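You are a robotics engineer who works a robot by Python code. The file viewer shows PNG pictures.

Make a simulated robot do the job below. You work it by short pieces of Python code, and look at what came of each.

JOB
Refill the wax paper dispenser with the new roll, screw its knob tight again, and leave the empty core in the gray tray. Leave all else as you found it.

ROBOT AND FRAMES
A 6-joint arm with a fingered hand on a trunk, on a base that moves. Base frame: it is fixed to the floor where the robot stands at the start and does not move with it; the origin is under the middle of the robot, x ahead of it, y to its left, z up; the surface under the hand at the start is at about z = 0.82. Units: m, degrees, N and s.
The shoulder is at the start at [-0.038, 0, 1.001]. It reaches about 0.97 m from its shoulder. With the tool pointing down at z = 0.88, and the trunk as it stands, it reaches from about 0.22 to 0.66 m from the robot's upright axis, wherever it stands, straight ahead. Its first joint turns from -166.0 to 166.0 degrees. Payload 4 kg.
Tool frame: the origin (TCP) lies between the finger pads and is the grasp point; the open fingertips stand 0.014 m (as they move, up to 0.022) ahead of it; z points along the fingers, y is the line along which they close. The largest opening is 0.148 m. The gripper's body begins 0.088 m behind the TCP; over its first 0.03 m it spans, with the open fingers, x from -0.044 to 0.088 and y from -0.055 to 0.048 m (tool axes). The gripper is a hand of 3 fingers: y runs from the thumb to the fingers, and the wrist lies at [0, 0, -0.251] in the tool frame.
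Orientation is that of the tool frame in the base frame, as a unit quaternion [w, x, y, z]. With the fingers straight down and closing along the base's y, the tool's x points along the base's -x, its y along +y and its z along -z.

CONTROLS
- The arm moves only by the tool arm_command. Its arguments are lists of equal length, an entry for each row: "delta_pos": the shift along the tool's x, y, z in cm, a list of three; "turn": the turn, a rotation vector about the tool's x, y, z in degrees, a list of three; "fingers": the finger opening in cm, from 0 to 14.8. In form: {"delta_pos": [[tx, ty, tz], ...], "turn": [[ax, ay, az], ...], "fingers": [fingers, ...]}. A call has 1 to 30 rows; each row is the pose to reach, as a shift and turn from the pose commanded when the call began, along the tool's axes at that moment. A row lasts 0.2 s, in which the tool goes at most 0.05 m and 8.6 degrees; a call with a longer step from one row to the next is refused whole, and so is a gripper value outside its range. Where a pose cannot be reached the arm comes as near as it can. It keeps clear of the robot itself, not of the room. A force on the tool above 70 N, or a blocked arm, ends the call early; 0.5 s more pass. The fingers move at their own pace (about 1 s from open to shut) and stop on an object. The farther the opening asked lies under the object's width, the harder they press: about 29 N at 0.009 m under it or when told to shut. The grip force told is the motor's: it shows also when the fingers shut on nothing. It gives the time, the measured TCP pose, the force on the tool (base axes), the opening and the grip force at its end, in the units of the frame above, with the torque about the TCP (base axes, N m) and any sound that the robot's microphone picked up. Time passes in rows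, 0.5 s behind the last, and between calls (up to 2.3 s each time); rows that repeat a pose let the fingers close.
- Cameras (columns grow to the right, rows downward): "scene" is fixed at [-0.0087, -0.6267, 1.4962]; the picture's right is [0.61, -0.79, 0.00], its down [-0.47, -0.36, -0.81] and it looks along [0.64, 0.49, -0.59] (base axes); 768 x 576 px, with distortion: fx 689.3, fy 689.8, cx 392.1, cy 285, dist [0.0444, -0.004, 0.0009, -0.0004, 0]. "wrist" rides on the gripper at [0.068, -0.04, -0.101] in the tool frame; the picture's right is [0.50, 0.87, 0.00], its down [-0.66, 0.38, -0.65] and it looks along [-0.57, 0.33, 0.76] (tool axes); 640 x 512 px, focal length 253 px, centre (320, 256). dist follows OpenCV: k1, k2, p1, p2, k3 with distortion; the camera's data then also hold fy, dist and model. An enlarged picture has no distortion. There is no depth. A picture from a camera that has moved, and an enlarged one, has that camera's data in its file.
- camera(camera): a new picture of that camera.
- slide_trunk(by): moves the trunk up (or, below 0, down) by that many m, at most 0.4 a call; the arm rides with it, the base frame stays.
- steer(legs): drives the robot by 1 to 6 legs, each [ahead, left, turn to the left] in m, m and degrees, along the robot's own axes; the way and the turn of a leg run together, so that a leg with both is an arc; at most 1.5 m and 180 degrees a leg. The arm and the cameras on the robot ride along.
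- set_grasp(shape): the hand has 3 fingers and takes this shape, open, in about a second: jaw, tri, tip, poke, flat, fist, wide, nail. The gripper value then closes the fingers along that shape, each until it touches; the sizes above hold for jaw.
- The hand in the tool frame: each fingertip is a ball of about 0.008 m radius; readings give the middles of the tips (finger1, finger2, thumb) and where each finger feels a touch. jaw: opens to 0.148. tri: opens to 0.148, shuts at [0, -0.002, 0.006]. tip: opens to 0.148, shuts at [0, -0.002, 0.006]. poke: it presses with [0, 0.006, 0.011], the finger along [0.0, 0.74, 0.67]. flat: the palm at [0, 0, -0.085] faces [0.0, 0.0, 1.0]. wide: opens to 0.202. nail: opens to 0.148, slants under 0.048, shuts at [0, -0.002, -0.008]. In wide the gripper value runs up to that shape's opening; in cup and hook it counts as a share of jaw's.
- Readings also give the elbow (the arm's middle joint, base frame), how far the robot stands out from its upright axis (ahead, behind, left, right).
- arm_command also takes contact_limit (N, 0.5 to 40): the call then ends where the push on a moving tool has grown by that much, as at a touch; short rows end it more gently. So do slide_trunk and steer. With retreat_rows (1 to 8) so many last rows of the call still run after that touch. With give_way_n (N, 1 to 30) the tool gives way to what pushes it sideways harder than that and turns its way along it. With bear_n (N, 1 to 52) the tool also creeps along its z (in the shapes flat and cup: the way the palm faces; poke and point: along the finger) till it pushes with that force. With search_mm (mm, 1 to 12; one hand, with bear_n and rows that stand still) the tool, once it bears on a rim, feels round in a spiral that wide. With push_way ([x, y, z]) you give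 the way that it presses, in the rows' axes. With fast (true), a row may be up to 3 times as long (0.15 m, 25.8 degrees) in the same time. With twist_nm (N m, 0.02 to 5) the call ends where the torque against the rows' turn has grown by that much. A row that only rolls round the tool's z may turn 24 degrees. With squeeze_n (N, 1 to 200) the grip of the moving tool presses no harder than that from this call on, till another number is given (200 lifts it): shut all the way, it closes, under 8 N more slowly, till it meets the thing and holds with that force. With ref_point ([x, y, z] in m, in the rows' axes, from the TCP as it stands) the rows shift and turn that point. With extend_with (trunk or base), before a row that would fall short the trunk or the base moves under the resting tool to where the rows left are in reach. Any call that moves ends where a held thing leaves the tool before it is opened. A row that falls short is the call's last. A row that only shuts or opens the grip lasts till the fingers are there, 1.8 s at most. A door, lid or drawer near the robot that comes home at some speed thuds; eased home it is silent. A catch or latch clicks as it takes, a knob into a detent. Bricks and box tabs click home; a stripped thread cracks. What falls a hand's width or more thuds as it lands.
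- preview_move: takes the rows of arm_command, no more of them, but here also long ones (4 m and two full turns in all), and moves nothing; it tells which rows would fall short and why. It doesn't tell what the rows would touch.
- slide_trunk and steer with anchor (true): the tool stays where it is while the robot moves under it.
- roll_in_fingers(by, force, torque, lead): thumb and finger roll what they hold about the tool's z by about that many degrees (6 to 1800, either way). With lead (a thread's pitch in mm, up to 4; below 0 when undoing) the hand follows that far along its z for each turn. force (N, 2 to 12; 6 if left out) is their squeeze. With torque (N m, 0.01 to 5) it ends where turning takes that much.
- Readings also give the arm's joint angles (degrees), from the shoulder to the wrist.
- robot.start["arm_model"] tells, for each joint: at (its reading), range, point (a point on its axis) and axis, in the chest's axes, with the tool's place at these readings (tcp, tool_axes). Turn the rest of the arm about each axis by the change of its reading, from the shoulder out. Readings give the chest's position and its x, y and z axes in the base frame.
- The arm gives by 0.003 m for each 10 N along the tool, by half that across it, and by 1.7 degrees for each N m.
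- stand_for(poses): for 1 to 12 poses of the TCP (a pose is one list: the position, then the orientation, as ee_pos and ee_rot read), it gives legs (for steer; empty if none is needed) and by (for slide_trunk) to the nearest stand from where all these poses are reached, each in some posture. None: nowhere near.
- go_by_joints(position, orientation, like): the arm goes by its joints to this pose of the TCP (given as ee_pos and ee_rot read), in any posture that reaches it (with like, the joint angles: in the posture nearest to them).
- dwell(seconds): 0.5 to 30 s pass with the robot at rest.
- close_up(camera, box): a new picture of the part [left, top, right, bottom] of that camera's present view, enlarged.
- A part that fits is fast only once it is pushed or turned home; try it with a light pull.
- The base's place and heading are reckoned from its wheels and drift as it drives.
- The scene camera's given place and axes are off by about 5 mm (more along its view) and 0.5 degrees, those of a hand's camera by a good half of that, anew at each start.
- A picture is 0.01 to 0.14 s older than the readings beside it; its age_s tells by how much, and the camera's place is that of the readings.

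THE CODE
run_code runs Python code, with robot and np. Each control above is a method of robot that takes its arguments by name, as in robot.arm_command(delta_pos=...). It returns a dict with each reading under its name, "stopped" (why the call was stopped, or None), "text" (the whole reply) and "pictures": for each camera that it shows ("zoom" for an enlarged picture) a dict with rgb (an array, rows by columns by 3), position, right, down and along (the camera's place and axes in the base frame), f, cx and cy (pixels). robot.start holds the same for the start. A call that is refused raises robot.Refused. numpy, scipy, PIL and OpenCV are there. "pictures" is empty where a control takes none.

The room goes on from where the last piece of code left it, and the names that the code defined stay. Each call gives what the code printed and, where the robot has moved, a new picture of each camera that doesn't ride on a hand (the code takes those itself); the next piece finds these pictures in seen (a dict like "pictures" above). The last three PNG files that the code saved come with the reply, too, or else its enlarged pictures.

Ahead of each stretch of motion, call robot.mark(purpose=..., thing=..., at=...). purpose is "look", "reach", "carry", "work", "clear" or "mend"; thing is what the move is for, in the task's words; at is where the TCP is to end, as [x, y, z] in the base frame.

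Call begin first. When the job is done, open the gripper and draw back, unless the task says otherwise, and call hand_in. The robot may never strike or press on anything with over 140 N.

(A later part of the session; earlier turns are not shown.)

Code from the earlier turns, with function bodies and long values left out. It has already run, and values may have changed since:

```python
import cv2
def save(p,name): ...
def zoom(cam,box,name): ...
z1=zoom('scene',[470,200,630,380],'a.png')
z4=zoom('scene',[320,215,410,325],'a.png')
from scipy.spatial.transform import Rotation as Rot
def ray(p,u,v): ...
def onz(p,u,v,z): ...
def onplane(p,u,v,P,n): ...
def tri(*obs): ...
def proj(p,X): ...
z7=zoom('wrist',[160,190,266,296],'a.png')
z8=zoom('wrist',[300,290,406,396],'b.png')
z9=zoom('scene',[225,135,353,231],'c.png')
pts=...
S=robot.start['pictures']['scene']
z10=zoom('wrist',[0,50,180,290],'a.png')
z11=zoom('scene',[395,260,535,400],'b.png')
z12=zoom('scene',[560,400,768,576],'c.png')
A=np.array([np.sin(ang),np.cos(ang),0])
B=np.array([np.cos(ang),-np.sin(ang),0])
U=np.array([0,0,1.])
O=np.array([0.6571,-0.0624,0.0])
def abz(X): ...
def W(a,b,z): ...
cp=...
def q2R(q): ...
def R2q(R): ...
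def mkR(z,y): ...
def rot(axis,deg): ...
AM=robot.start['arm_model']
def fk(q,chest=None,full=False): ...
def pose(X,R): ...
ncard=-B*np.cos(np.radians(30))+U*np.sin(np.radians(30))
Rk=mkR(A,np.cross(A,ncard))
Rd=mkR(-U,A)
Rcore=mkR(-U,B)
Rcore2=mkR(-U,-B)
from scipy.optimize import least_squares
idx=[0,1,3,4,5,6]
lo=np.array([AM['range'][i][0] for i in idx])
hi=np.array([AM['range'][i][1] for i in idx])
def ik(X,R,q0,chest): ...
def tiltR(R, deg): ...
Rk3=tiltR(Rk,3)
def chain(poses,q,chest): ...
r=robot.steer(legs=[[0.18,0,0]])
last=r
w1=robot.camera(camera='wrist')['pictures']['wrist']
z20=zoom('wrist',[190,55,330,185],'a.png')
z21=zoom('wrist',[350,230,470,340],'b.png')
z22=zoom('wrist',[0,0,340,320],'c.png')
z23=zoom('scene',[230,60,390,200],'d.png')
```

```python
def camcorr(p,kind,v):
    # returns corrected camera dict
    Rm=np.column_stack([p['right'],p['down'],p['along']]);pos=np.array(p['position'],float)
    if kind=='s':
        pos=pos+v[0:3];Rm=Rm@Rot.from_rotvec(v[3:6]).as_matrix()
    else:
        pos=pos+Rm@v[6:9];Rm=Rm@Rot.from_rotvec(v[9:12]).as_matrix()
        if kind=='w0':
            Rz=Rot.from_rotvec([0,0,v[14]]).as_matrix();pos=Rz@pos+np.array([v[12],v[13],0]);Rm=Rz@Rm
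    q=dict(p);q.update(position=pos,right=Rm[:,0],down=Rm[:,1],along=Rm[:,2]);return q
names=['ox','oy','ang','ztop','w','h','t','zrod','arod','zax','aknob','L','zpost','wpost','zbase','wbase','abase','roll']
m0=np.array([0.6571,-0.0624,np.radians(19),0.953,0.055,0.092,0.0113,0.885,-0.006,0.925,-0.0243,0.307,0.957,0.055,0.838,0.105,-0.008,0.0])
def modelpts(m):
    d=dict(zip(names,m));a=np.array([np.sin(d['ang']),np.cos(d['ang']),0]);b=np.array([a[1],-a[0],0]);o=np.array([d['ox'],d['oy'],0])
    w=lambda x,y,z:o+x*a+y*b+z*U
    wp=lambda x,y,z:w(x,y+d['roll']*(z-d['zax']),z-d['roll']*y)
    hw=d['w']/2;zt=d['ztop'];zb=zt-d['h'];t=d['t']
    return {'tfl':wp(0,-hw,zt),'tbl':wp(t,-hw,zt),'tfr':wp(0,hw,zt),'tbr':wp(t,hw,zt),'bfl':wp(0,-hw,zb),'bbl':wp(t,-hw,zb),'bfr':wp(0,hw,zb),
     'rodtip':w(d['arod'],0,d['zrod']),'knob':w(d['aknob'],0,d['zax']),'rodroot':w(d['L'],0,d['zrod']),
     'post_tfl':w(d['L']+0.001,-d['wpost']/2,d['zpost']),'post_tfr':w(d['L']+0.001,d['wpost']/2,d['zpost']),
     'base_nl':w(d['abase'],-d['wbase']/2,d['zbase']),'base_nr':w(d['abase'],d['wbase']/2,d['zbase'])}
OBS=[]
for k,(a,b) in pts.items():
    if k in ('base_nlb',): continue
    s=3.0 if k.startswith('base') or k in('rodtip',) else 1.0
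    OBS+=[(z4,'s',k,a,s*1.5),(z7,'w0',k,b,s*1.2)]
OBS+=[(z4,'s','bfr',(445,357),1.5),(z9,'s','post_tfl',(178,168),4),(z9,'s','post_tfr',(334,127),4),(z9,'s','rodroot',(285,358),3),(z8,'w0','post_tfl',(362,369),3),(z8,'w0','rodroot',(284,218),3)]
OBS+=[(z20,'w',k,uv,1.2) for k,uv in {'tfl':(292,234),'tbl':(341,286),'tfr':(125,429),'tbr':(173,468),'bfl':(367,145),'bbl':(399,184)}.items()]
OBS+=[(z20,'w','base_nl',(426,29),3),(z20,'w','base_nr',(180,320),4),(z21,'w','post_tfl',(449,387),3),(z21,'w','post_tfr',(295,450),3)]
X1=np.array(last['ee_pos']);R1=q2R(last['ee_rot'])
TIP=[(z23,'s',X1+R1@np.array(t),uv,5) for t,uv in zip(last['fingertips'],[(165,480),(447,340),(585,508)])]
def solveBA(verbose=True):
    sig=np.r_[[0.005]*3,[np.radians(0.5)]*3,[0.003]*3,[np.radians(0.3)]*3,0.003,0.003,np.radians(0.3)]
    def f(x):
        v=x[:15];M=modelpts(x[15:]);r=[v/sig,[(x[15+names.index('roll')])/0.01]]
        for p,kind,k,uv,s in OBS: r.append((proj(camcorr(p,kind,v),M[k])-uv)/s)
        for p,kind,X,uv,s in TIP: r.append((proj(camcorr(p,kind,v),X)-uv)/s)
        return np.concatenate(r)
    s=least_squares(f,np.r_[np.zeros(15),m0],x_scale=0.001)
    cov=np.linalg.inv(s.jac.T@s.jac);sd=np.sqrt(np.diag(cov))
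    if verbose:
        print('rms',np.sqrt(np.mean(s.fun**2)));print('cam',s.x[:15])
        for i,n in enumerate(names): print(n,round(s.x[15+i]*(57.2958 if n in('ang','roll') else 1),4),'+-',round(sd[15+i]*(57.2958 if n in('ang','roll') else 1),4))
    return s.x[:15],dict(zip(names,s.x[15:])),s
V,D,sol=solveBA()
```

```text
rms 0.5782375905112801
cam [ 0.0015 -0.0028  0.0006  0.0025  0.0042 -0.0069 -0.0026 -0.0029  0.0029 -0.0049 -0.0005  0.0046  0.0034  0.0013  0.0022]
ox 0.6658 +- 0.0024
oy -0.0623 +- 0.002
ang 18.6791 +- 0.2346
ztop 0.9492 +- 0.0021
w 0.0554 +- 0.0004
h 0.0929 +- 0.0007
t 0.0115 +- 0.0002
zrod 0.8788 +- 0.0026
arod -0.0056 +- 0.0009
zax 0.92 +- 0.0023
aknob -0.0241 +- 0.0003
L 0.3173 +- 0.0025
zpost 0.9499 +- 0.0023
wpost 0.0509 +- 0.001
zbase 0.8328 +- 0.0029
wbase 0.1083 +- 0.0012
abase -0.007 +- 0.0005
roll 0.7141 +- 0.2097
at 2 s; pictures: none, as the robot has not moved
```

```python
def setframe(D):
    global A,B,O,ncard,ZAX
    A=np.array([np.sin(D['ang']),np.cos(D['ang']),0]);B=np.array([A[1],-A[0],0]);O=np.array([D['ox'],D['oy'],0]);ZAX=D['zax']
    ncard=-B*np.cos(np.radians(30))+U*np.sin(np.radians(30))
setframe(D)
cs=lambda p:camcorr(p,'s',V);cw=lambda p:camcorr(p,'w',V);cw0=lambda p:camcorr(p,'w0',V)
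for k,(a,b) in cp.items():
    X,e=tri((cs(z11),*a),(cw0(z10),*b));x=abz(X);print(k,x,e,'dist to axis',(W(0,0,ZAX)-X)@ncard)
ZT=0.82
print('bl',abz(onz(cs(z11),156,382,ZT)),'br',abz(onz(cs(z12),317,563,ZT)))
print('basebottom',abz(tri((cs(z4),233,548),(cw0(z7),432,29))[0]))
for n,uv,uv2 in [('tray_fl',(339,208),(527,430)),('tray_fr',(384,193),(464,484))]:
    print(n,[abz(t) if i==0 else t for i,t in enumerate(tri((cs(S),*uv),(cw(z22),*uv2)))])
for n,uv in [('tray_nl',(160,160)),('tray_nr',(112,266))]: print(n,abz(onz(cw(z22),*uv,0.85)))

def state(r):
    return np.array(r['ee_pos']),q2R(r['ee_rot'])
def mkrows(X0,R0,f0,wps,v=0.035,w=7.0,ease=True):
    """smooth rows through waypoints [(X,R,fingers_cm)]"""
    from scipy.interpolate import PchipInterpolator
    from scipy.spatial.transform import Slerp
    Xs=[X0]+[np.array(p[0]) for p in wps];Rs=[R0]+[p[1] for p in wps];fs=[f0]+[p[2] for p in wps]
    T=[0]
    for i in range(1,len(Xs)):
        T.append(T[-1]+max(np.linalg.norm(Xs[i]-Xs[i-1])/v,np.degrees(Rot.from_matrix(Rs[i]@Rs[i-1].T).magnitude())/w,1e-3))
    T=np.array(T);Pi=PchipInterpolator(T,np.array([abz(x) for x in Xs]));sl=Slerp(T,Rot.from_matrix(np.array(Rs)))
    n=max(1,int(np.ceil(T[-1]-1e-6)))
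    while True:
        st=np.ones(n+ (1 if ease and n>2 else 0))
        if ease and n>2: st[0]=0.6;st[-1]=0.45
        ts=np.minimum(np.cumsum(st)/st.sum()*T[-1],T[-1])
        out=[(W(*Pi(t)),sl(t).as_matrix(),float(np.interp(t,T,fs))) for t in ts]
        ok=True;px,pr=X0,R0
        for x,rr,_ in out:
            if np.linalg.norm(x-px)>0.048 or np.degrees(Rot.from_matrix(rr@pr.T).magnitude())>8.4: ok=False
            px,pr=x,rr
        if ok: return out
        n+=1
def torows(X0,R0,out):
    return dict(delta_pos=[[float(c) for c in 100*R0.T@(x-X0)] for x,_,_ in out],turn=[[float(c) for c in np.degrees(Rot.from_matrix(R0.T@rr).as_rotvec())] for _,rr,_ in out],fingers=[float(min(14.8,max(0,f))) for _,_,f in out])
FING=14.8
def go(wps,v=0.035,w=7.0,preview=False,show=True,ease=True,**kw):
    global last,FING
    X0,R0=state(last);out=mkrows(X0,R0,FING,wps,v,w,ease)
    assert len(out)<=30,len(out)
    rows=torows(X0,R0,out)
    if preview:
        print(len(out),'rows;',robot.preview_move(**rows)['text']);return out
    last=robot.arm_command(**rows,**kw);FING=rows['fingers'][-1]
    if show: rep()
    return last
def rep():
    X,R=state(last);print('t',last['t'],'stop',last['stopped'],'abz',abz(X),'F(a,b,z)',np.array([np.dot(last['ft_force'],A),np.dot(last['ft_force'],B),last['ft_force'][2]]).round(1),'T',np.array([np.dot(last['wrist_torque'],A),np.dot(last['wrist_torque'],B),last['wrist_torque'][2]]).round(3),'gap',last['finger_gap'],'gf',last['grasp_force'],'q',last['joint angles'])
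    print('   tips',last['fingertips'],{k:v for k,v in last.items() if k not in robot.start})
def clear_card(out):
    ch=(last['chest position'],last['chest axes']);q=np.array(last['joint angles'])
    for x,rr,f in out:
        q,e=ik(x,rr,q,ch);_,_,pp=fk(q,ch,True)
        dd=lambda p:(p-W(0,-0.003,0.82))@ncard
        print(abz(x),np.round(q[idx]),round(e,1),'body',abz(x-0.11*rr[:,2]),round(dd(x-0.11*rr[:,2]),3),'wrist',round(dd(pp[5]),3),round(pp[5][2],3))
Rk=mkR(A,np.cross(A,ncard));Rk3=tiltR(Rk,3)
Xpre=W(-0.07,0,ZAX)+0.02*ncard
X0,R0=state(last)
mid=Rot.from_rotvec(0.55*Rot.from_matrix(Rk3@R0.T).as_rotvec()).as_matrix()@R0
wp1=[(W(-0.055,-0.035,1.0),mid,9),(Xpre,Rk3,6.0)]
out=go(wp1,preview=True);clear_card(out)
```

```text
four [-0.1585  0.0513  0.9241] [0.3, 0.3] dist to axis 0.042398827916832145
pin [-0.1952  0.0139  0.8612] [0.1, 0.1] dist to axis 0.04146919780135098
platetl [-0.1772  0.0324  0.8934] [0.2, 0.2] dist to axis 0.041398129373449805
platebl [-0.1776  0.0059  0.8471] [0.1, 0.1] dist to axis 0.041551753494074535
arrow [-0.1996  0.0253  0.8794] [0.6, 0.6] dist to axis 0.04217465719621393
basec [-0.2204  0.0037  0.8403] [0.3, 0.3] dist to axis 0.0430485680485294
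bl [-0.1329 -0.0015  0.82  ] br [-0.5544  0.0048  0.82  ]
basebottom [-0.0068 -0.0536  0.8208]
tray_fl [array([0.2164, 0.0813, 0.872 ]), [3.1, 3.1]]
tray_fr [array([0.2519, 0.206 , 0.851 ]), [0.8, 0.8]]
tray_nl [-0.1138  0.1131  0.85  ]
tray_nr [-0.1119  0.2171  0.85  ]
16 rows; every row is in reach
fingertips at the last pose, as now bent (base frame): [[0.591, -0.1, 1.002], [0.705, -0.146, 0.931], [0.589, -0.103, 0.86]]
[ 0.0479 -0.0405  1.0546] [  3.   7.  84.   4.  78. -92.] 0.0 body [ 0.0415 -0.0379  1.1644] 0.202 wrist 0.27 1.305
[ 0.0285 -0.0403  1.0489] [  9.   7.  86.  12.  78. -97.] 0.0 body [ 0.0113 -0.0337  1.1573] 0.195 wrist 0.257 1.296
[ 0.0103 -0.0399  1.0427] [  15.    8.   87.   18.   79. -102.] 0.0 body [-0.0177 -0.0299  1.1486] 0.188 wrist 0.244 1.284
[-0.0064 -0.0393  1.036 ] [  20.    9.   88.   25.   81. -106.] 0.0 body [-0.0451 -0.0266  1.1382] 0.18 wrist 0.231 1.269
[-0.0213 -0.0386  1.0289] [  24.   11.   89.   30.   83. -109.] 0.0 body [-0.0703 -0.0238  1.1263] 0.171 wrist 0.217 1.251
[-0.034  -0.0377  1.0215] [  29.   13.   89.   36.   85. -112.] 0.0 body [-0.093  -0.0216  1.113 ] 0.163 wrist 0.203 1.23
[-0.0443 -0.0368  1.0137] [  32.   16.   90.   41.   87. -114.] 0.0 body [-0.1126 -0.02    1.0983] 0.154 wrist 0.189 1.206
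[-0.0517 -0.0357  1.0056] [  35.   19.   91.   45.   90. -116.] 0.0 body [-0.1286 -0.019   1.0825] 0.145 wrist 0.176 1.181
[-0.0562 -0.0346  0.9973] [  37.   21.   92.   50.   92. -117.] 0.0 body [-0.1409 -0.0187  1.0656] 0.136 wrist 0.162 1.153
[-0.0597 -0.033   0.9883] [  38.   24.   93.   54.   94. -118.] 0.0 body [-0.1513 -0.0186  1.0474] 0.127 wrist 0.149 1.123
[-0.0628 -0.0309  0.9787] [  40.   27.   93.   58.   96. -119.] 0.0 body [-0.1604 -0.0187  1.0281] 0.118 wrist 0.136 1.091
[-0.0655 -0.0284  0.9686] [  41.   30.   94.   62.   98. -120.] 0.0 body [-0.1679 -0.019   1.0078] 0.108 wrist 0.122 1.058
[-0.0676 -0.0254  0.9579] [  42.   34.   95.   66.  100. -120.] 0.0 body [-0.1736 -0.0195  0.9867] 0.098 wrist 0.11 1.023
[-0.0691 -0.0223  0.9468] [  42.   37.   96.   70.  102. -121.] 0.0 body [-0.1776 -0.0204  0.965 ] 0.088 wrist 0.097 0.988
[-0.0699 -0.0189  0.9353] [  42.   41.   97.   74.  104. -121.] 0.0 body [-0.1796 -0.0216  0.9429] 0.078 wrist 0.086 0.953
[-0.07   -0.0173  0.93  ] [  42.   42.   97.   76.  105. -121.] 0.0 body [-0.1798 -0.0223  0.9329] 0.073 wrist 0.081 0.937
at 2 s; pictures: scene
```

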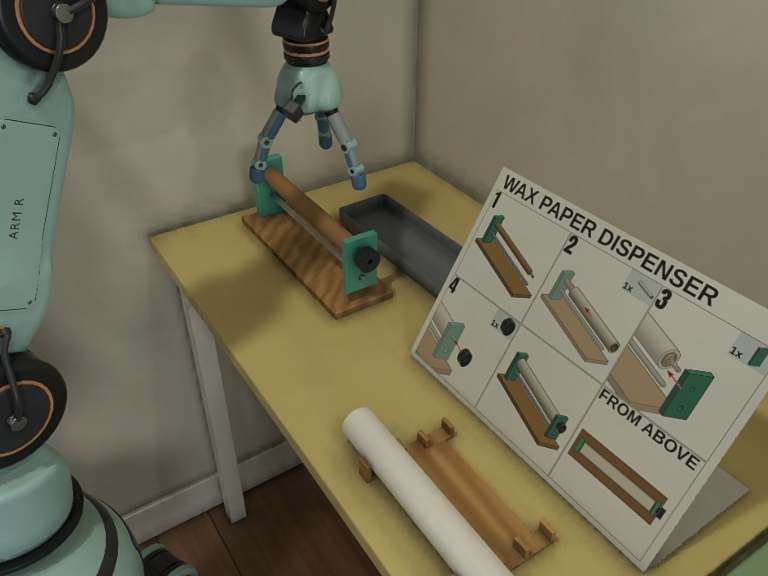

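```python
Rk5=tiltR(Rk,5)
Xpre=W(-0.07,0,ZAX)+0.018*ncard
robot.mark(purpose='reach',thing='dispenser knob',at=[float(c) for c in Xpre])
last=robot.set_grasp(shape='tip');rep()
X0,R0=state(last)
mid=Rot.from_rotvec(0.55*Rot.from_matrix(Rk5@R0.T).as_rotvec()).as_matrix()@R0
go([(W(-0.055,-0.035,1.0),mid,9),(Xpre,Rk5,6.0)])
w2=robot.camera(camera='wrist')['pictures']['wrist'];save(w2,'a.png')
```

```text
t 2.7 stop None abz [ 0.06   -0.0404  1.0581] F(a,b,z) [ 0.  -0.5  0.4] T [-0.003  0.022  0.   ] gap 0.1477 gf 0.0 q [-0.9, 7.4, 0.0, 83.2, -0.2, 78.1, -89.1]
   tips [[0.0712, 0.0408, 0.0062], [-0.071, 0.0407, 0.0062], [0.0, -0.0822, 0.0059]] {}
t 6.4 stop None abz [-0.0691 -0.0148  0.929 ] F(a,b,z) [0.8 0.4 0. ] T [0.   0.   0.02] gap 0.0597 gf 0.2 q [42.3, 41.3, 0.0, 98.6, 76.4, 103.5, -121.7]
   tips [[0.0322, 0.0189, 0.0059], [-0.0319, 0.0193, 0.0057], [0.0, -0.0378, 0.0053]] {"joints allow a turn about the tool's z of": [290.0, -50.0]}
at 6 s; pictures: scene, a.png
```

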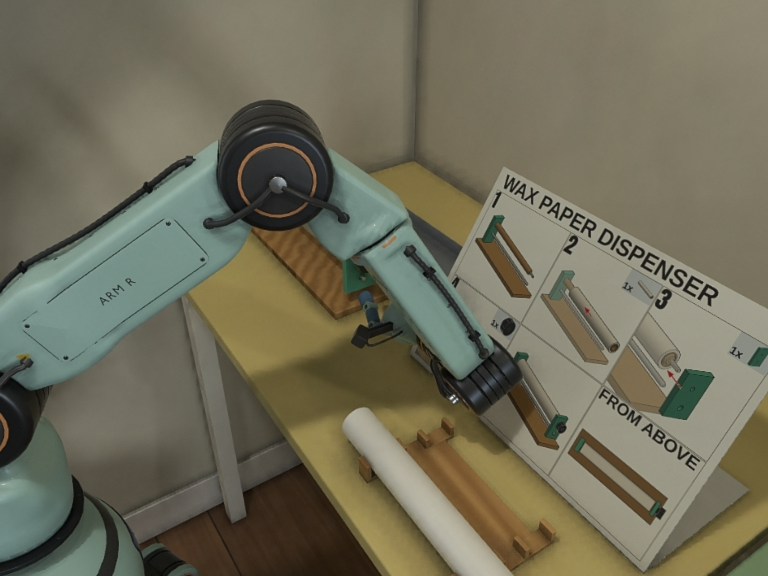

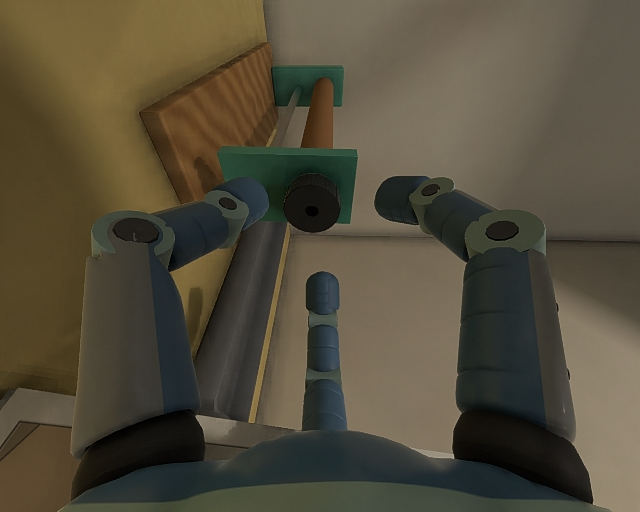

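```python
z30=zoom('wrist',[210,125,370,253],'a.png')
z31=zoom('wrist',[255,40,362,125],'b.png')
z32=zoom('scene',[335,250,555,440],'c.png')
```

```text
at 6 s; pictures: a.png, b.png, c.png
```

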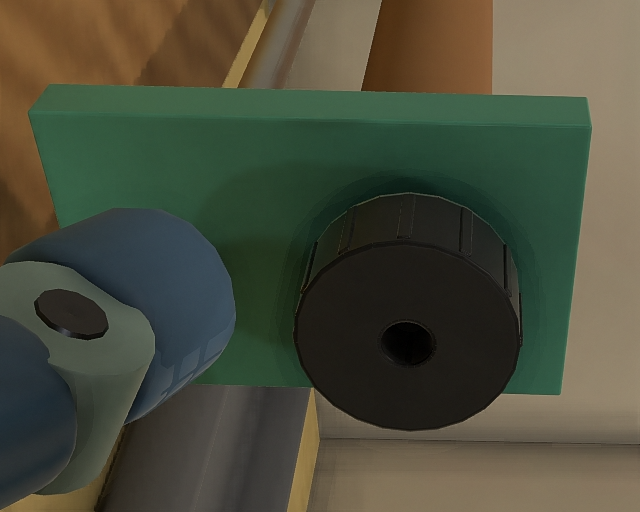

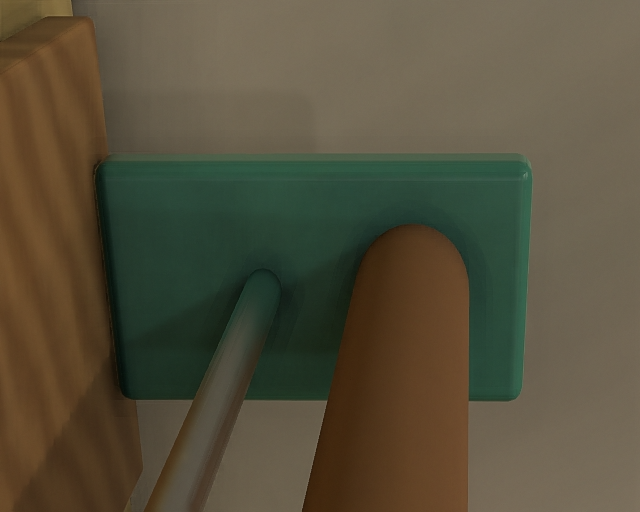

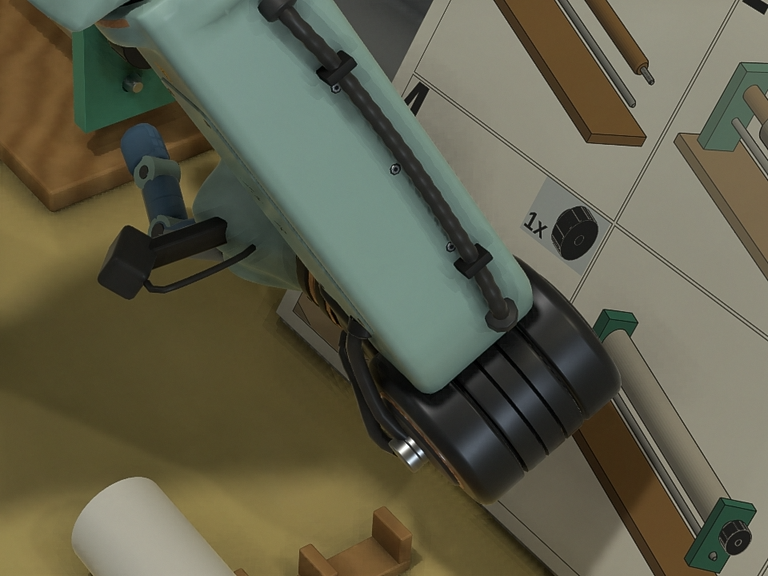

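```python
OBS+=[(z30,'w',k,uv,1.3) for k,uv in {'tfl':(592,127),'tbl':(587,97),'tfr':(561,395),'bfl':(29,113),'bbl':(48,84)}.items()]
OBS+=[(z30,'w','knob',(408,343),3),(z31,'w','post_tfl',(526,173),3),(z31,'w','post_tfr',(518,397),3),(z31,'w','rodroot',(262,285),3)]
V,D,sol=solveBA();setframe(D)
X,R=state(last)
for t in last['fingertips']: print(proj(cw(w2),X+R@np.array(t)),proj(w2,X+R@np.array(t)))
for uv in [(408,343),(293,335),(523,335),(408,242),(408,430)]: print(abz(onplane(cw(z30),*uv,W(D['aknob'],0,0),A)))
for uv in [(414,224),(360,275),(469,285),(262,268),(244,283),(281,287)]: print(abz(onplane(cw(z31),*uv,W(D['L'],0,0),A)))
for k,(a,b) in cp.items():
    Xc,e=tri((cs(z11),*a),(cw0(z10),*b));x=abz(Xc);print(k,x,e,'dist to axis',(W(0,0,ZAX)-Xc)@ncard)
print(abz(X))
```

```text
rms 0.7049314999665011
cam [ 0.0044  0.0019  0.0014 -0.0001  0.0046 -0.0048 -0.0025 -0.0017  0.0054 -0.0027  0.0017  0.0078  0.005   0.0007  0.0034]
ox 0.6664 +- 0.0016
oy -0.0603 +- 0.0002
ang 18.8712 +- 0.1201
ztop 0.9492 +- 0.0007
w 0.055 +- 0.0003
h 0.093 +- 0.0005
t 0.0115 +- 0.0001
zrod 0.8779 +- 0.001
arod -0.0053 +- 0.0009
zax 0.92 +- 0.0008
aknob -0.0238 +- 0.0003
L 0.3174 +- 0.0016
zpost 0.9484 +- 0.0009
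wpost 0.0509 +- 0.0007
zbase 0.8327 +- 0.0012
wbase 0.1078 +- 0.001
abase -0.0068 +- 0.0005
roll 0.8357 +- 0.1182
[392.5569 203.8512] [385.1048 203.9251]
[323.9594 285.8652] [320.0882 282.9368]
[251.9742 204.9481] [250.6962 203.9621]
[-0.0238 -0.0006  0.9202]
[-0.0238 -0.0018  0.9011]
[-0.0238 -0.0025  0.9393]
[-0.0238 -0.0193  0.9208]
[-0.0238  0.0183  0.9197]
[ 0.3174 -0.0145  0.9189]
[ 0.3174 -0.0031  0.9044]
[ 0.3174 -0.0009  0.9338]
[ 0.3174 -0.0047  0.878 ]
[ 0.3174 -0.0013  0.8729]
[ 0.3174 -0.0004  0.8829]
four [-0.1572  0.0522  0.9231] [0.4, 0.4] dist to axis 0.04367065960956645
pin [-0.1939  0.015   0.8604] [0.2, 0.2] dist to axis 0.042777429720791266
platetl [-0.1759  0.0334  0.8925] [0.2, 0.2] dist to axis 0.0426854520444595
platebl [-0.1763  0.0068  0.8464] [0.2, 0.2] dist to axis 0.042723916460166766
arrow [-0.1982  0.0264  0.8786] [0.5, 0.5] dist to axis 0.04355793232843373
basec [-0.219   0.0049  0.8395] [0.1, 0.1] dist to axis 0.044453693351130134
[-0.0712 -0.0145  0.929 ]
at 6 s; pictures: none, as the robot has not moved
```

```python
Rk=mkR(A,np.cross(A,ncard));Rk5=tiltR(Rk,5)
KC=W(-0.0175,-0.0007,0.9202)
Xk=KC-0.0057*Rk5[:,2]
robot.mark(purpose='reach',thing='dispenser knob',at=[float(c) for c in Xk])
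go([(Xk-0.018*A+0.002*ncard,Rk5,5.4),(Xk,Rk5,5.0)],v=0.012,contact_limit=6)
if last['stopped'] is None:
    last=robot.arm_command(delta_pos=[[0,0,0]],turn=[[0,0,0]],fingers=[0],squeeze_n=6);FING=0;rep();print(last['text'])
z33=zoom('wrist',[200,140,440,332],'a.png')
```

```text
t 8.9 stop None abz [-0.024  -0.002   0.9216] F(a,b,z) [ 0.5 -0.1 -0.5] T [-0.016  0.016  0.   ] gap 0.0498 gf 0.0 q [36.8, 41.2, 0.0, 99.5, 80.7, 100.3, -122.0]
   tips [[0.0283, 0.0165, 0.0062], [-0.0281, 0.0172, 0.0053], [0.0005, -0.0331, 0.0059]] {"joints allow a turn about the tool's z of": [290.0, -50.0]}
t 10.0 stop None abz [-0.0242 -0.0021  0.9217] F(a,b,z) [-0.2  0.5  0.8] T [-0.003  0.054 -0.01 ] gap 0.0348 gf 4.1 q [36.9, 41.2, 0.0, 99.5, 80.7, 100.3, -122.0]
   tips [[0.0208, 0.0121, 0.0054], [-0.0249, 0.0141, 0.0058], [0.0003, -0.0241, 0.0064]] {'mean force': [-0.06, -0.35, -0.16], 'touch': [[0.0139, 0.0102, 0.0068], [-0.0193, 0.0099, 0.006], [-0.002, -0.0189, 0.0063]], "joints allow a turn about the tool's z of": [290.0, -50.0]}
t: 10.0
ee_pos: [0.6566, -0.0826, 0.9217]
ee_rot: [-0.041, 0.32, 0.646, 0.692]
ft_force: [0.4, -0.3, 0.8]
mean force: [-0.06, -0.35, -0.16]
wrist_torque: [0.05, -0.02, -0.01]
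finger_gap: 0.0348
grasp_force: 4.1
shape: tip
fingertips: [[0.0208, 0.0121, 0.0054], [-0.0249, 0.0141, 0.0058], [0.0003, -0.0241, 0.0064]]
touch: [[0.0139, 0.0102, 0.0068], [-0.0193, 0.0099, 0.006], [-0.002, -0.0189, 0.0063]]
joint angles: [36.9, 41.2, 0.0, 99.5, 80.7, 100.3, -122.0]
elbow: [0.4116, -0.1636, 1.208]
joints allow a turn about the tool's z of: [290.0, -50.0]
trunk travel left (down, up): [-0.15, 0.167]
robot x, y, heading: [0.1834, -0.002, -0.0]
stands out: [0.522, 0.316, 0.34, 0.371]
chest position: [0.1147, 0.0014, 1.0064]
chest axes: [[0.9806, 0.0025, -0.196], [-0.0025, 1.0, 0.0], [0.196, 0.0005, 0.9806]]
at 10 s; pictures: scene, a.png
```

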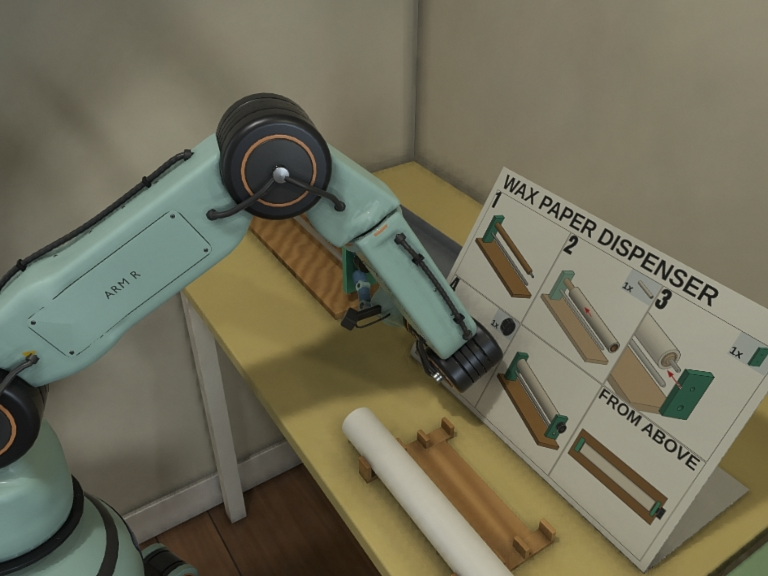

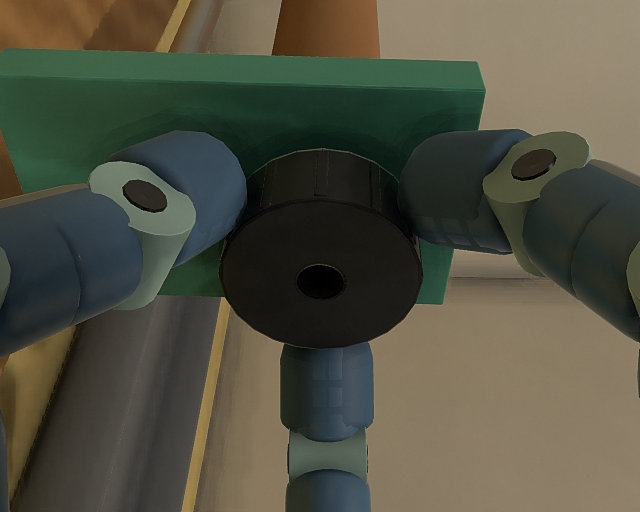

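```python
def circ(r=None):
    r=r or last
    T=np.array(r['fingertips']);M=np.c_[2*T[:,:2],np.ones(3)];s=np.linalg.solve(M,(T[:,:2]**2).sum(1))
    c=np.array([s[0],s[1],T[:,2].mean()]);rad=np.sqrt(s[2]+s[0]**2+s[1]**2)
    X,R=state(r);return c,rad,X+R@c
c,rad,Cw=circ();print(c,rad,abz(Cw));KCw=Cw.copy()
X,R=state(last)
Xk=Cw-0.0057*Rk5[:,2]
robot.mark(purpose='work',thing='dispenser knob',at=[float(c) for c in Xk])
go([(Xk,Rk5,4.3)])
last=robot.roll_in_fingers(by=-360,force=9,lead=-1.25);FING=last['finger_gap']*100;print(last['text'])
z34=zoom('wrist',[200,140,440,332],'a.png')
```

```text
[-0.0026  0.0014  0.0059] 0.02568454672611533 [-0.0186  0.0013  0.9214]
t 10.7 stop None abz [-0.0237 -0.0001  0.9213] F(a,b,z) [ 0.1 -0.1  0.1] T [ 0.019  0.025 -0.01 ] gap 0.0424 gf 0.1 q [36.9, 41.1, 0.0, 99.3, 80.9, 99.8, -121.4]
   tips [[0.0239, 0.0128, 0.0063], [-0.0264, 0.0159, 0.0059], [-0.0001, -0.0289, 0.006]] {"joints allow a turn about the tool's z of": [290.0, -50.0]}
t: 41.6
ee_pos: [0.6579, -0.0826, 0.9203]
ee_rot: [-0.04, 0.315, 0.64, 0.699]
ft_force: [-0.1, -0.2, 0.4]
mean force: [-0.23, 0.16, 0.06]
wrist_torque: [0.0, 0.02, -0.02]
finger_gap: 0.0443
grasp_force: 0.1
shape: tip
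fingertips: [[0.0266, 0.0146, 0.0056], [-0.0272, 0.0144, 0.0061], [0.0007, -0.0306, 0.0063]]
joint angles: [36.8, 42.2, 0.0, 98.8, 81.2, 101.3, -122.5]
elbow: [0.4135, -0.1672, 1.203]
trunk travel left (down, up): [-0.15, 0.167]
robot x, y, heading: [0.1834, -0.002, -0.0]
stands out: [0.525, 0.316, 0.34, 0.372]
chest position: [0.1147, 0.0014, 1.0064]
chest axes: [[0.9806, 0.0025, -0.196], [-0.0025, 1.0, 0.0], [0.196, 0.0005, 0.9806]]
fingers rolled: -360.0
strokes: 3
at 42 s; pictures: scene, a.png
```

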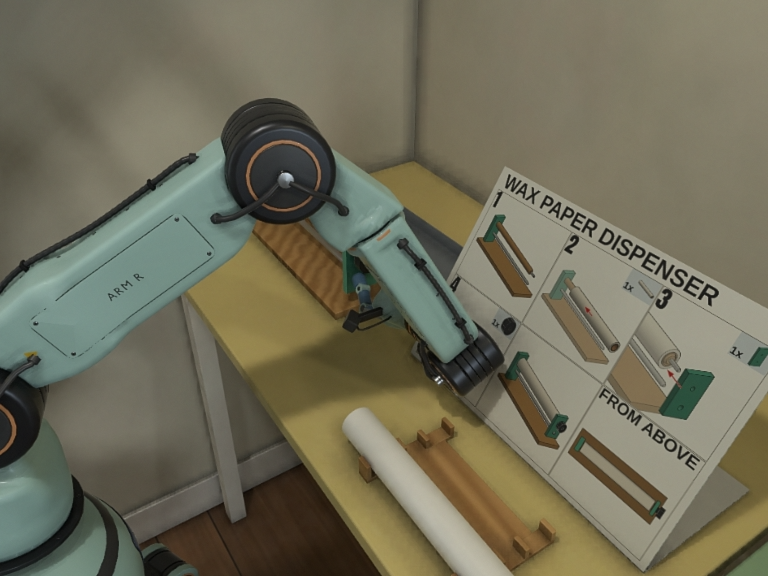

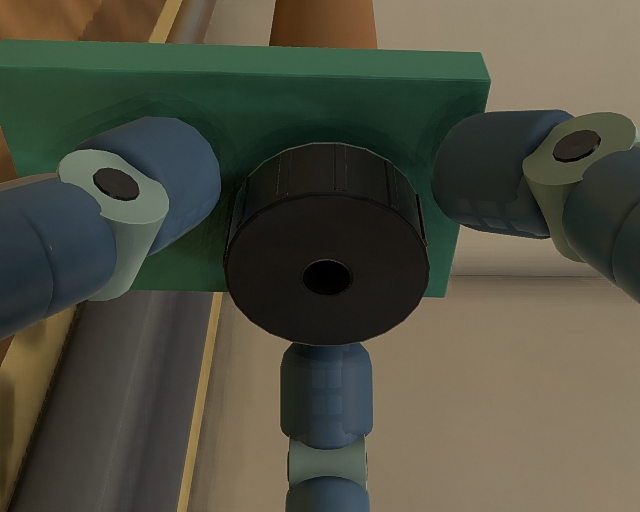

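```python
rep()
for z,uv in [(z33,(321,282)),(z34,(327,277))]:
    o,d=ray(cw(z),*uv);print('hole on b=0 plane',abz(onplane(cw(z),*uv,W(0,-0.0007,0),B)))
for z,c1,c2 in [(z33,(485,90),(444,304)),(z34,(490,81),(445,297))]:
    print(abz(onplane(cw(z),*c1,W(0,0,0),A)),abz(onplane(cw(z),*c2,W(0,0,0),A)))
zb=zoom('scene',[560,400,768,576],'b.png')
za=zoom('scene',[470,200,630,380],'a.png')
def shift(p,q,box):
    x0,y0,x1,y1=box;g=lambda z:cv2.cvtColor(z['rgb'],cv2.COLOR_RGB2GRAY).astype(np.float32)
    t=g(p)[y0:y1,x0:x1];m=cv2.matchTemplate(g(q),t,cv2.TM_CCOEFF_NORMED);_,mx,_,loc=cv2.minMaxLoc(m);return loc[0]-x0,loc[1]-y0,round(mx,2)
print(shift(z12,zb,(250,470,380,570)),shift(z12,zb,(200,20,500,230)),shift(z1,za,(130,40,340,300)),shift(z1,za,(600,200,760,330)))
```

```text
t 41.6 stop None abz [-0.0238 -0.0008  0.9203] F(a,b,z) [-0.2 -0.   0.4] T [ 0.019 -0.006 -0.02 ] gap 0.0443 gf 0.1 q [36.8, 42.2, 0.0, 98.8, 81.2, 101.3, -122.5]
   tips [[0.0266, 0.0146, 0.0056], [-0.0272, 0.0144, 0.0061], [0.0007, -0.0306, 0.0063]] {'mean force': [-0.23, 0.16, 0.06], 'fingers rolled': -360.0, 'strokes': 3}
hole on b=0 plane [-0.0222 -0.0007  0.9191]
hole on b=0 plane [-0.0236 -0.0007  0.9209]
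[ 0.     -0.0283  0.9481] [0.     0.0262 0.9477]
[ 0.     -0.0273  0.9498] [-0.      0.0268  0.949 ]
(-1, -2, 0.99) (0, -1, 0.99) (3, -2, 0.97) (2, -1, 0.98)
at 42 s; pictures: b.png, a.png
```

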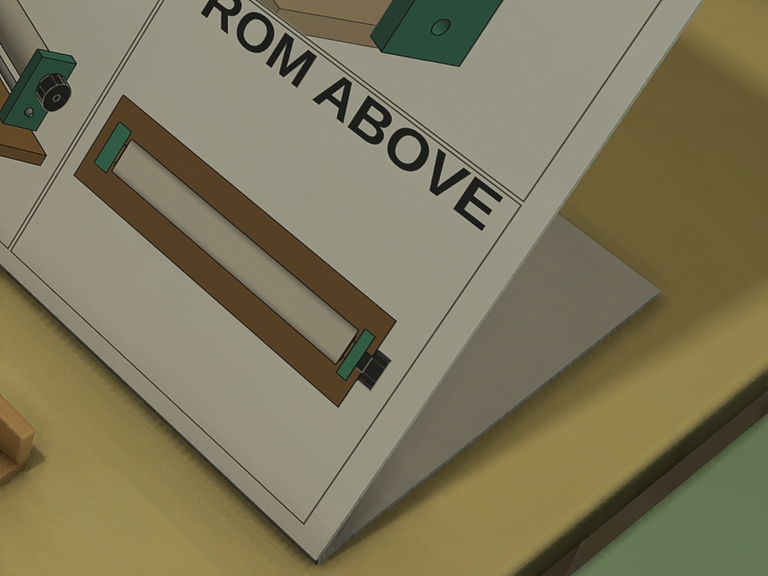

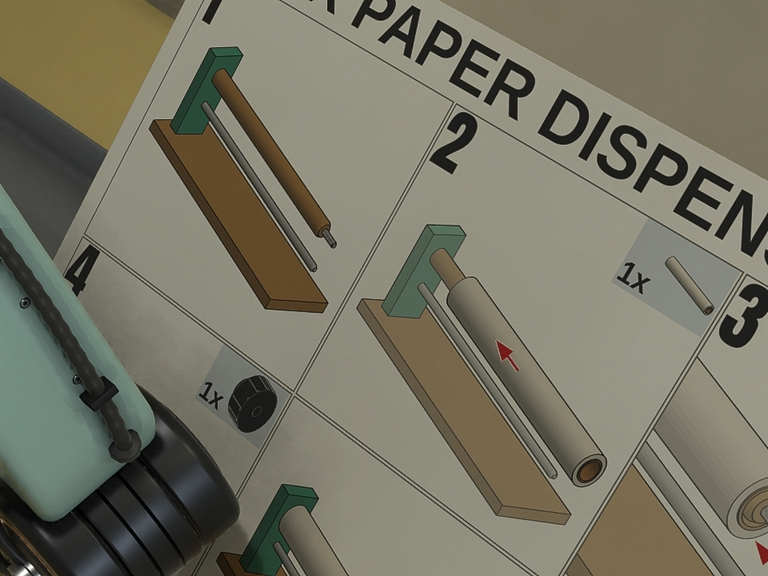

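```python
def lean(R):
    z=R[:,2];return np.degrees(np.arcsin(-z@ncard)).round(2),np.degrees(np.arcsin(z@np.cross(A,ncard))).round(2)
print(lean(q2R([-0.041,0.32,0.646,0.692])),lean(state(last)[1]),lean(Rk5))
z35=zoom('wrist',[255,40,362,125],'a.png')
z36=zoom('wrist',[267,190,374,275],'b.png')
w3=robot.camera(camera='wrist')['pictures']['wrist'];save(w3,'c.png')
```

```text
(np.float64(4.66), np.float64(0.1)) (np.float64(4.05), np.float64(1.1)) (np.float64(5.0), np.float64(0.0))
at 42 s; pictures: a.png, b.png, c.png
```

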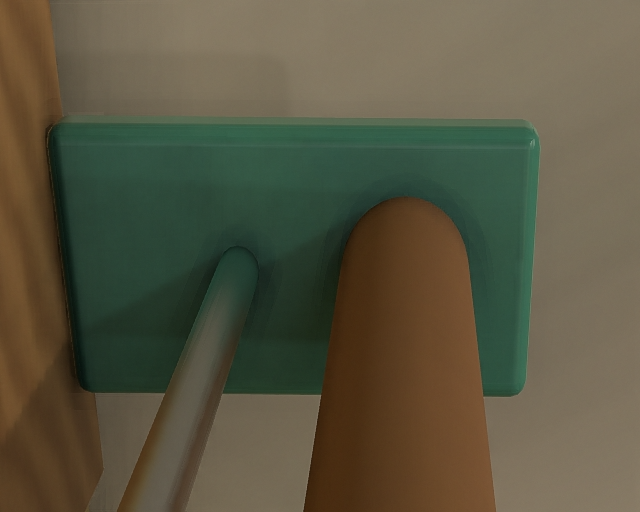

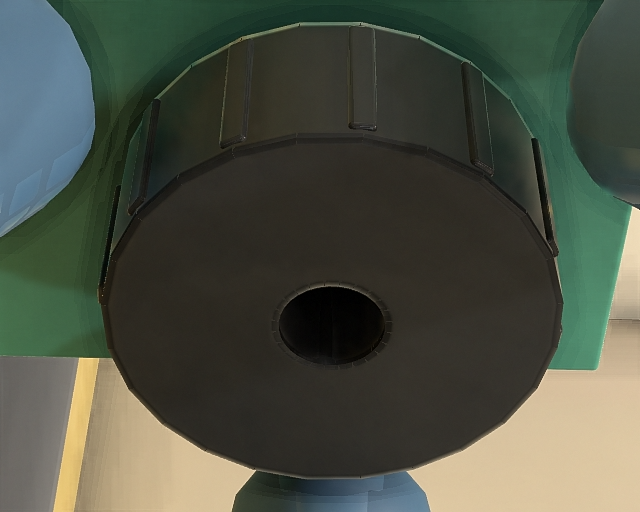

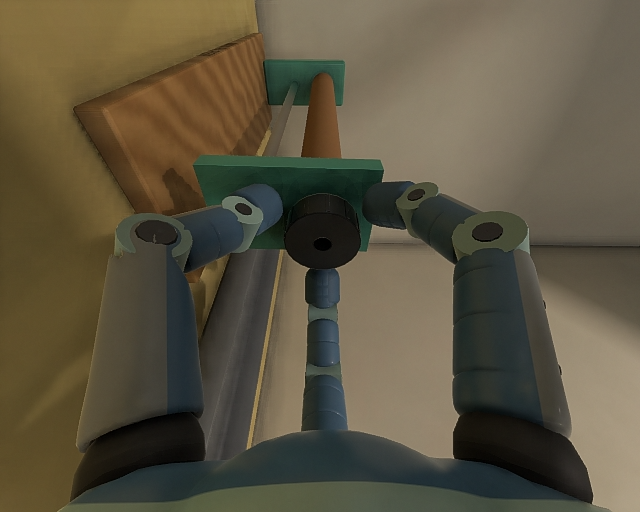

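```python
M=modelpts([D[n] for n in names])
print(proj(cw(z35),M['post_tfl']),(533,143),proj(cw(z35),M['post_tfr']),(522,392),proj(cw(z35),M['rodroot']),(238,265))
for k,uv in [('tfl',(490,81)),('tfr',(445,297)),('knob',(327,277))]: print(k,proj(cw(z34),M[k]),uv)
for k,uv in [('tfl',(485,90)),('tfr',(444,304)),('knob',(321,282))]: print(k,proj(cw(z33),M[k]),uv)
# stud length from the card's panel 4 is about 15 mm
za=zoom('scene',[400,300,496,372],'a.png')
zb=zoom('scene',[630,335,726,425],'b.png')
```

```text
[534.202  139.8416] (533, 143) [519.7403 390.1699] (522, 392) [234.6909 269.9123] (238, 265)
tfl [488.5576  82.1944] (490, 81)
tfr [443.3426 300.5046] (445, 297)
knob [322.26   280.5345] (327, 277)
tfl [491.6026  96.482 ] (485, 90)
tfr [447.3906 309.126 ] (444, 304)
knob [325.3413 290.6173] (321, 282)
at 42 s; pictures: a.png, b.png
```

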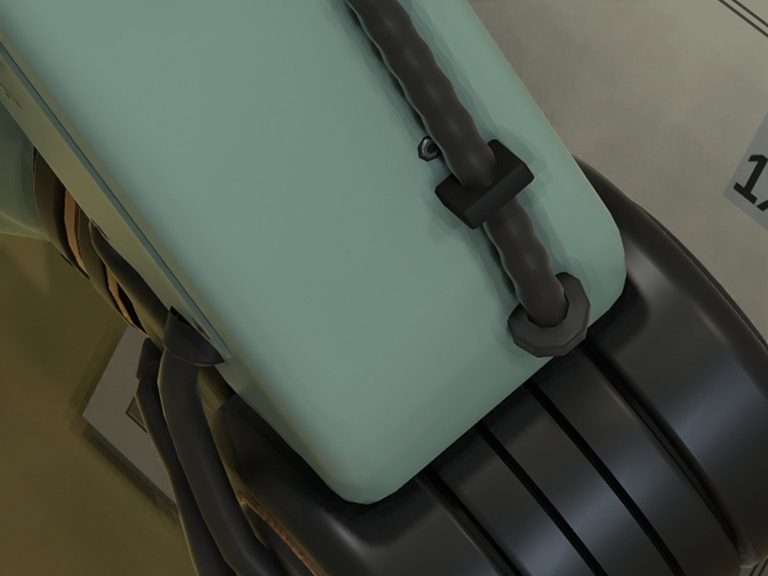

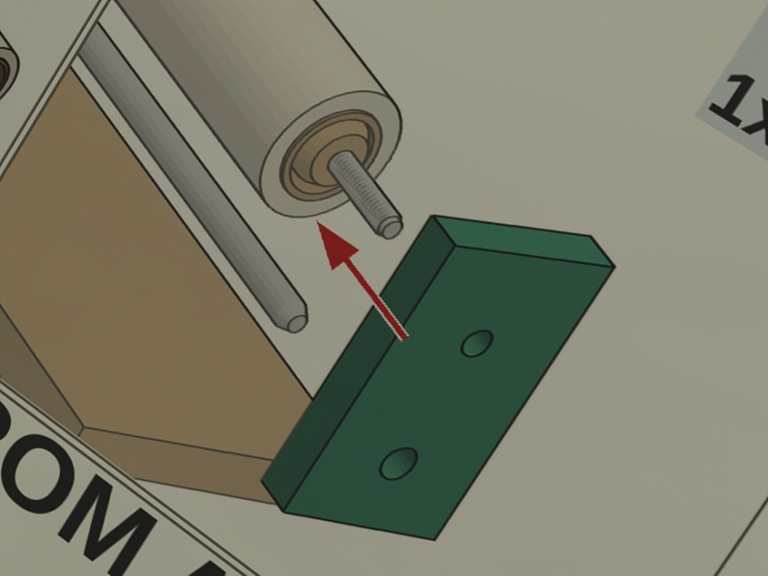

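```python
CMD=state(last)
def send(out,show=True,**kw):
    """out: list of absolute (X,R,fingers); tracks the commanded pose"""
    global last,FING,CMD
    rows=torows(CMD[0],CMD[1],out)
    last=robot.arm_command(**rows,**kw);FING=rows['fingers'][-1]
    if last['stopped'] is None and not any(k in kw for k in('bear_n','give_way_n','search_mm')): CMD=(out[-1][0].copy(),out[-1][1].copy())
    else: CMD=state(last)
    if show: rep()
    return last
def go(wps,v=0.035,w=7.0,preview=False,show=True,ease=True,**kw):
    out=mkrows(CMD[0],CMD[1],FING,wps,v,w,ease);assert len(out)<=30,len(out)
    if preview:
        print(len(out),'rows;',robot.preview_move(**torows(CMD[0],CMD[1],out))['text']);return out
    return send(out,show,**kw)
Rk7=tiltR(Rk,7)
KB,KZ=0.0005,0.9208
def kpose(a,th,R0=None):
    R=(Rk7 if R0 is None else R0)@rot([0,0,1],th);return W(a,KB,KZ)-0.0057*R[:,2],R
def rollrows(a0,a1,t0,t1,f,step=23.6):
    n=int(np.ceil(abs(t1-t0)/step));return [(*kpose(a0+(a1-a0)*s,t0+(t1-t0)*s),f) for s in np.linspace(0,1,n+1)[1:]]
ak=-0.018
robot.mark(purpose='work',thing='dispenser knob',at=[float(c) for c in kpose(ak,0)[0]])
send([(*kpose(ak,0),4.7)]+rollrows(ak,ak,0,120,4.7)+[(*kpose(ak,120),0)],squeeze_n=12)
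print(circ()[:2],abz(circ()[2]))
za=zoom('wrist',[240,160,400,288],'a.png')
```

```text
t 44.5 stop None abz [-0.0245 -0.0005  0.9216] F(a,b,z) [ 1.3 -0.5  0.6] T [-0.038 -0.019  0.05 ] gap 0.0325 gf 8.6 q [37.1, 40.1, 0.0, 101.1, 81.8, 98.6, -2.4]
   tips [[0.0208, 0.0118, 0.0061], [-0.0216, 0.0129, 0.0054], [-0.0005, -0.0235, 0.0058]] {'touch': [[0.0167, 0.0097, 0.005], [-0.0173, 0.0092, 0.0062], [0.0013, -0.0183, 0.007]], "joints allow a turn about the tool's z of": [170.0, -170.0]}
(array([-0.0007,  0.0007,  0.0058]), np.float64(0.024199108489997425)) [-0.0188 -0.0001  0.9203]
at 45 s; pictures: scene, a.png
```

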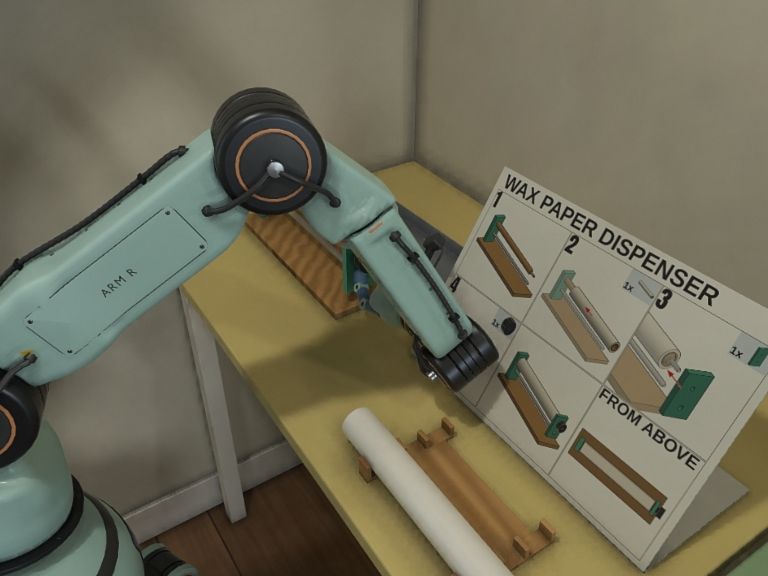

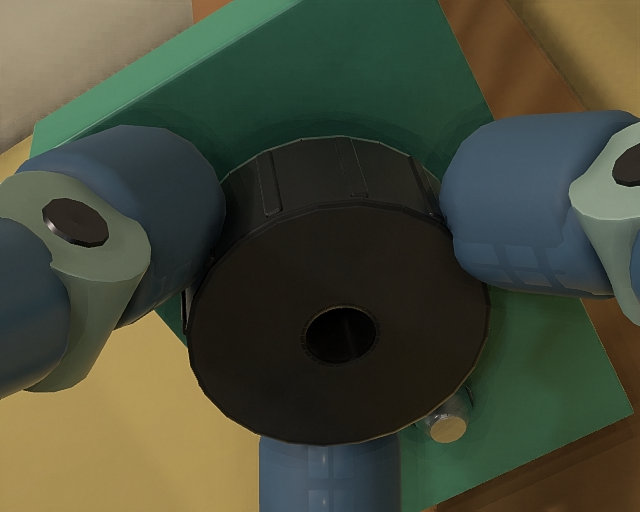

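```python
send(rollrows(ak,ak-0.0006,120,-40,0,step=20),twist_nm=0.6)
print(circ()[:2],abz(circ()[2]),lean(state(last)[1]))
zb=zoom('wrist',[240,160,400,288],'a.png')
w4=robot.camera(camera='wrist')['pictures']['wrist'];save(w4,'b.png')
```

```text
t 46.6 stop None abz [-0.0245 -0.001   0.9214] F(a,b,z) [ 1.1 -1.7 -0.1] T [0.046 0.196 0.23 ] gap 0.0325 gf 12.7 q [37.1, 40.3, 0.0, 100.9, 81.5, 98.8, -162.5]
   tips [[0.02, 0.0098, 0.004], [-0.021, 0.011, 0.0053], [-0.0003, -0.0251, 0.0058]] {'touch': [[0.0158, 0.0081, 0.0038], [-0.0167, 0.0084, 0.0058], [0.0013, -0.0193, 0.0056]], "joints allow a turn about the tool's z of": [330.0, -10.0]}
(array([-0.0008, -0.0014,  0.005 ]), np.float64(0.023677871364128383)) [-0.0197  0.0006  0.9199] (np.float64(6.6), np.float64(0.13))
at 47 s; pictures: scene, a.png, b.png
```

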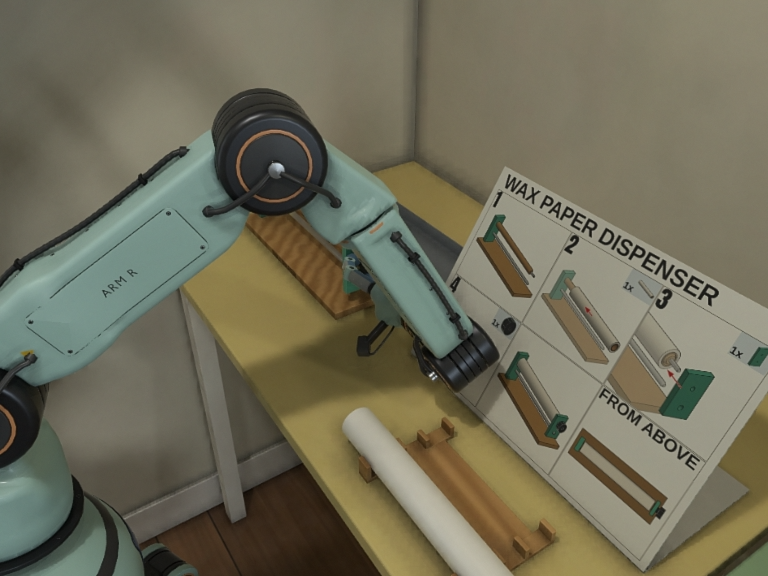

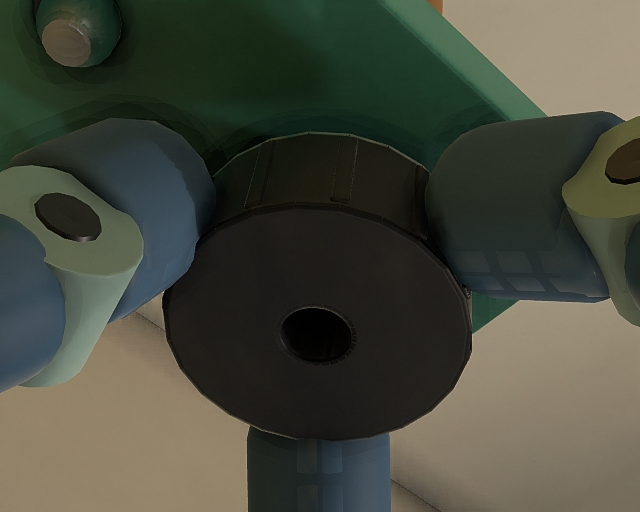

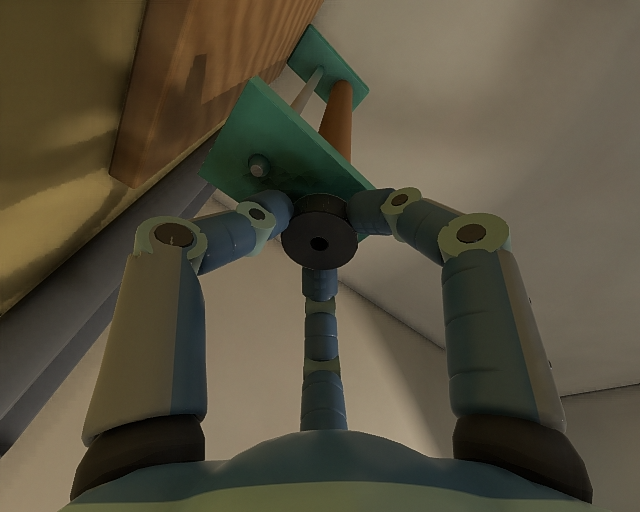

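```python
ak-=0.0006
def undo(a,da,sq=5):
    send([(*kpose(a,-40),4.6)]+rollrows(a,a,-40,122,4.6)+[(*kpose(a,122),0)]+rollrows(a,a+da,122,-40,0),squeeze_n=sq,show=False)
    X,R=state(last);print('t',last['t'],last['stopped'],abz(X),'F',np.round([np.dot(last['ft_force'],A),np.dot(last['ft_force'],B),last['ft_force'][2]],1),'T',np.round([np.dot(last['wrist_torque'],A),np.dot(last['wrist_torque'],B),last['wrist_torque'][2]],2),'gap',last['finger_gap'],abz(circ()[2]),{k:v for k,v in last.items() if k not in robot.start and k!='touch' and not k.startswith('joints')})
    return a+da
KP=[zoom('wrist',[220,140,400,284],'k0.png')]
for i in range(3):
    ak=undo(ak,-0.00056)
    KP.append(zoom('wrist',[220,140,400,284],'k%d.png'%(i+1)))
    if last['stopped']: break
save(KP[0],'a.png');save(KP[-1],'b.png')
```

```text
t 51.8 None [-0.0247  0.0002  0.9208] F [ 2.   0.3 -0.2] T [0.01 0.06 0.05] gap 0.0345 [-0.0193 -0.0005  0.92  ] {}
t 57.1 None [-0.0266 -0.0004  0.9207] F [ 0.8 -2.   0.5] T [0.04 0.04 0.06] gap 0.0341 [-0.0213  0.0002  0.9199] {}
t 62.4 None [-0.0271 -0.0003  0.9209] F [-0.3 -0.8 -0.4] T [0.01 0.07 0.03] gap 0.0356 [-0.0218 -0.      0.9198] {}
at 62 s; pictures: scene, k3.png, a.png, b.png
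```

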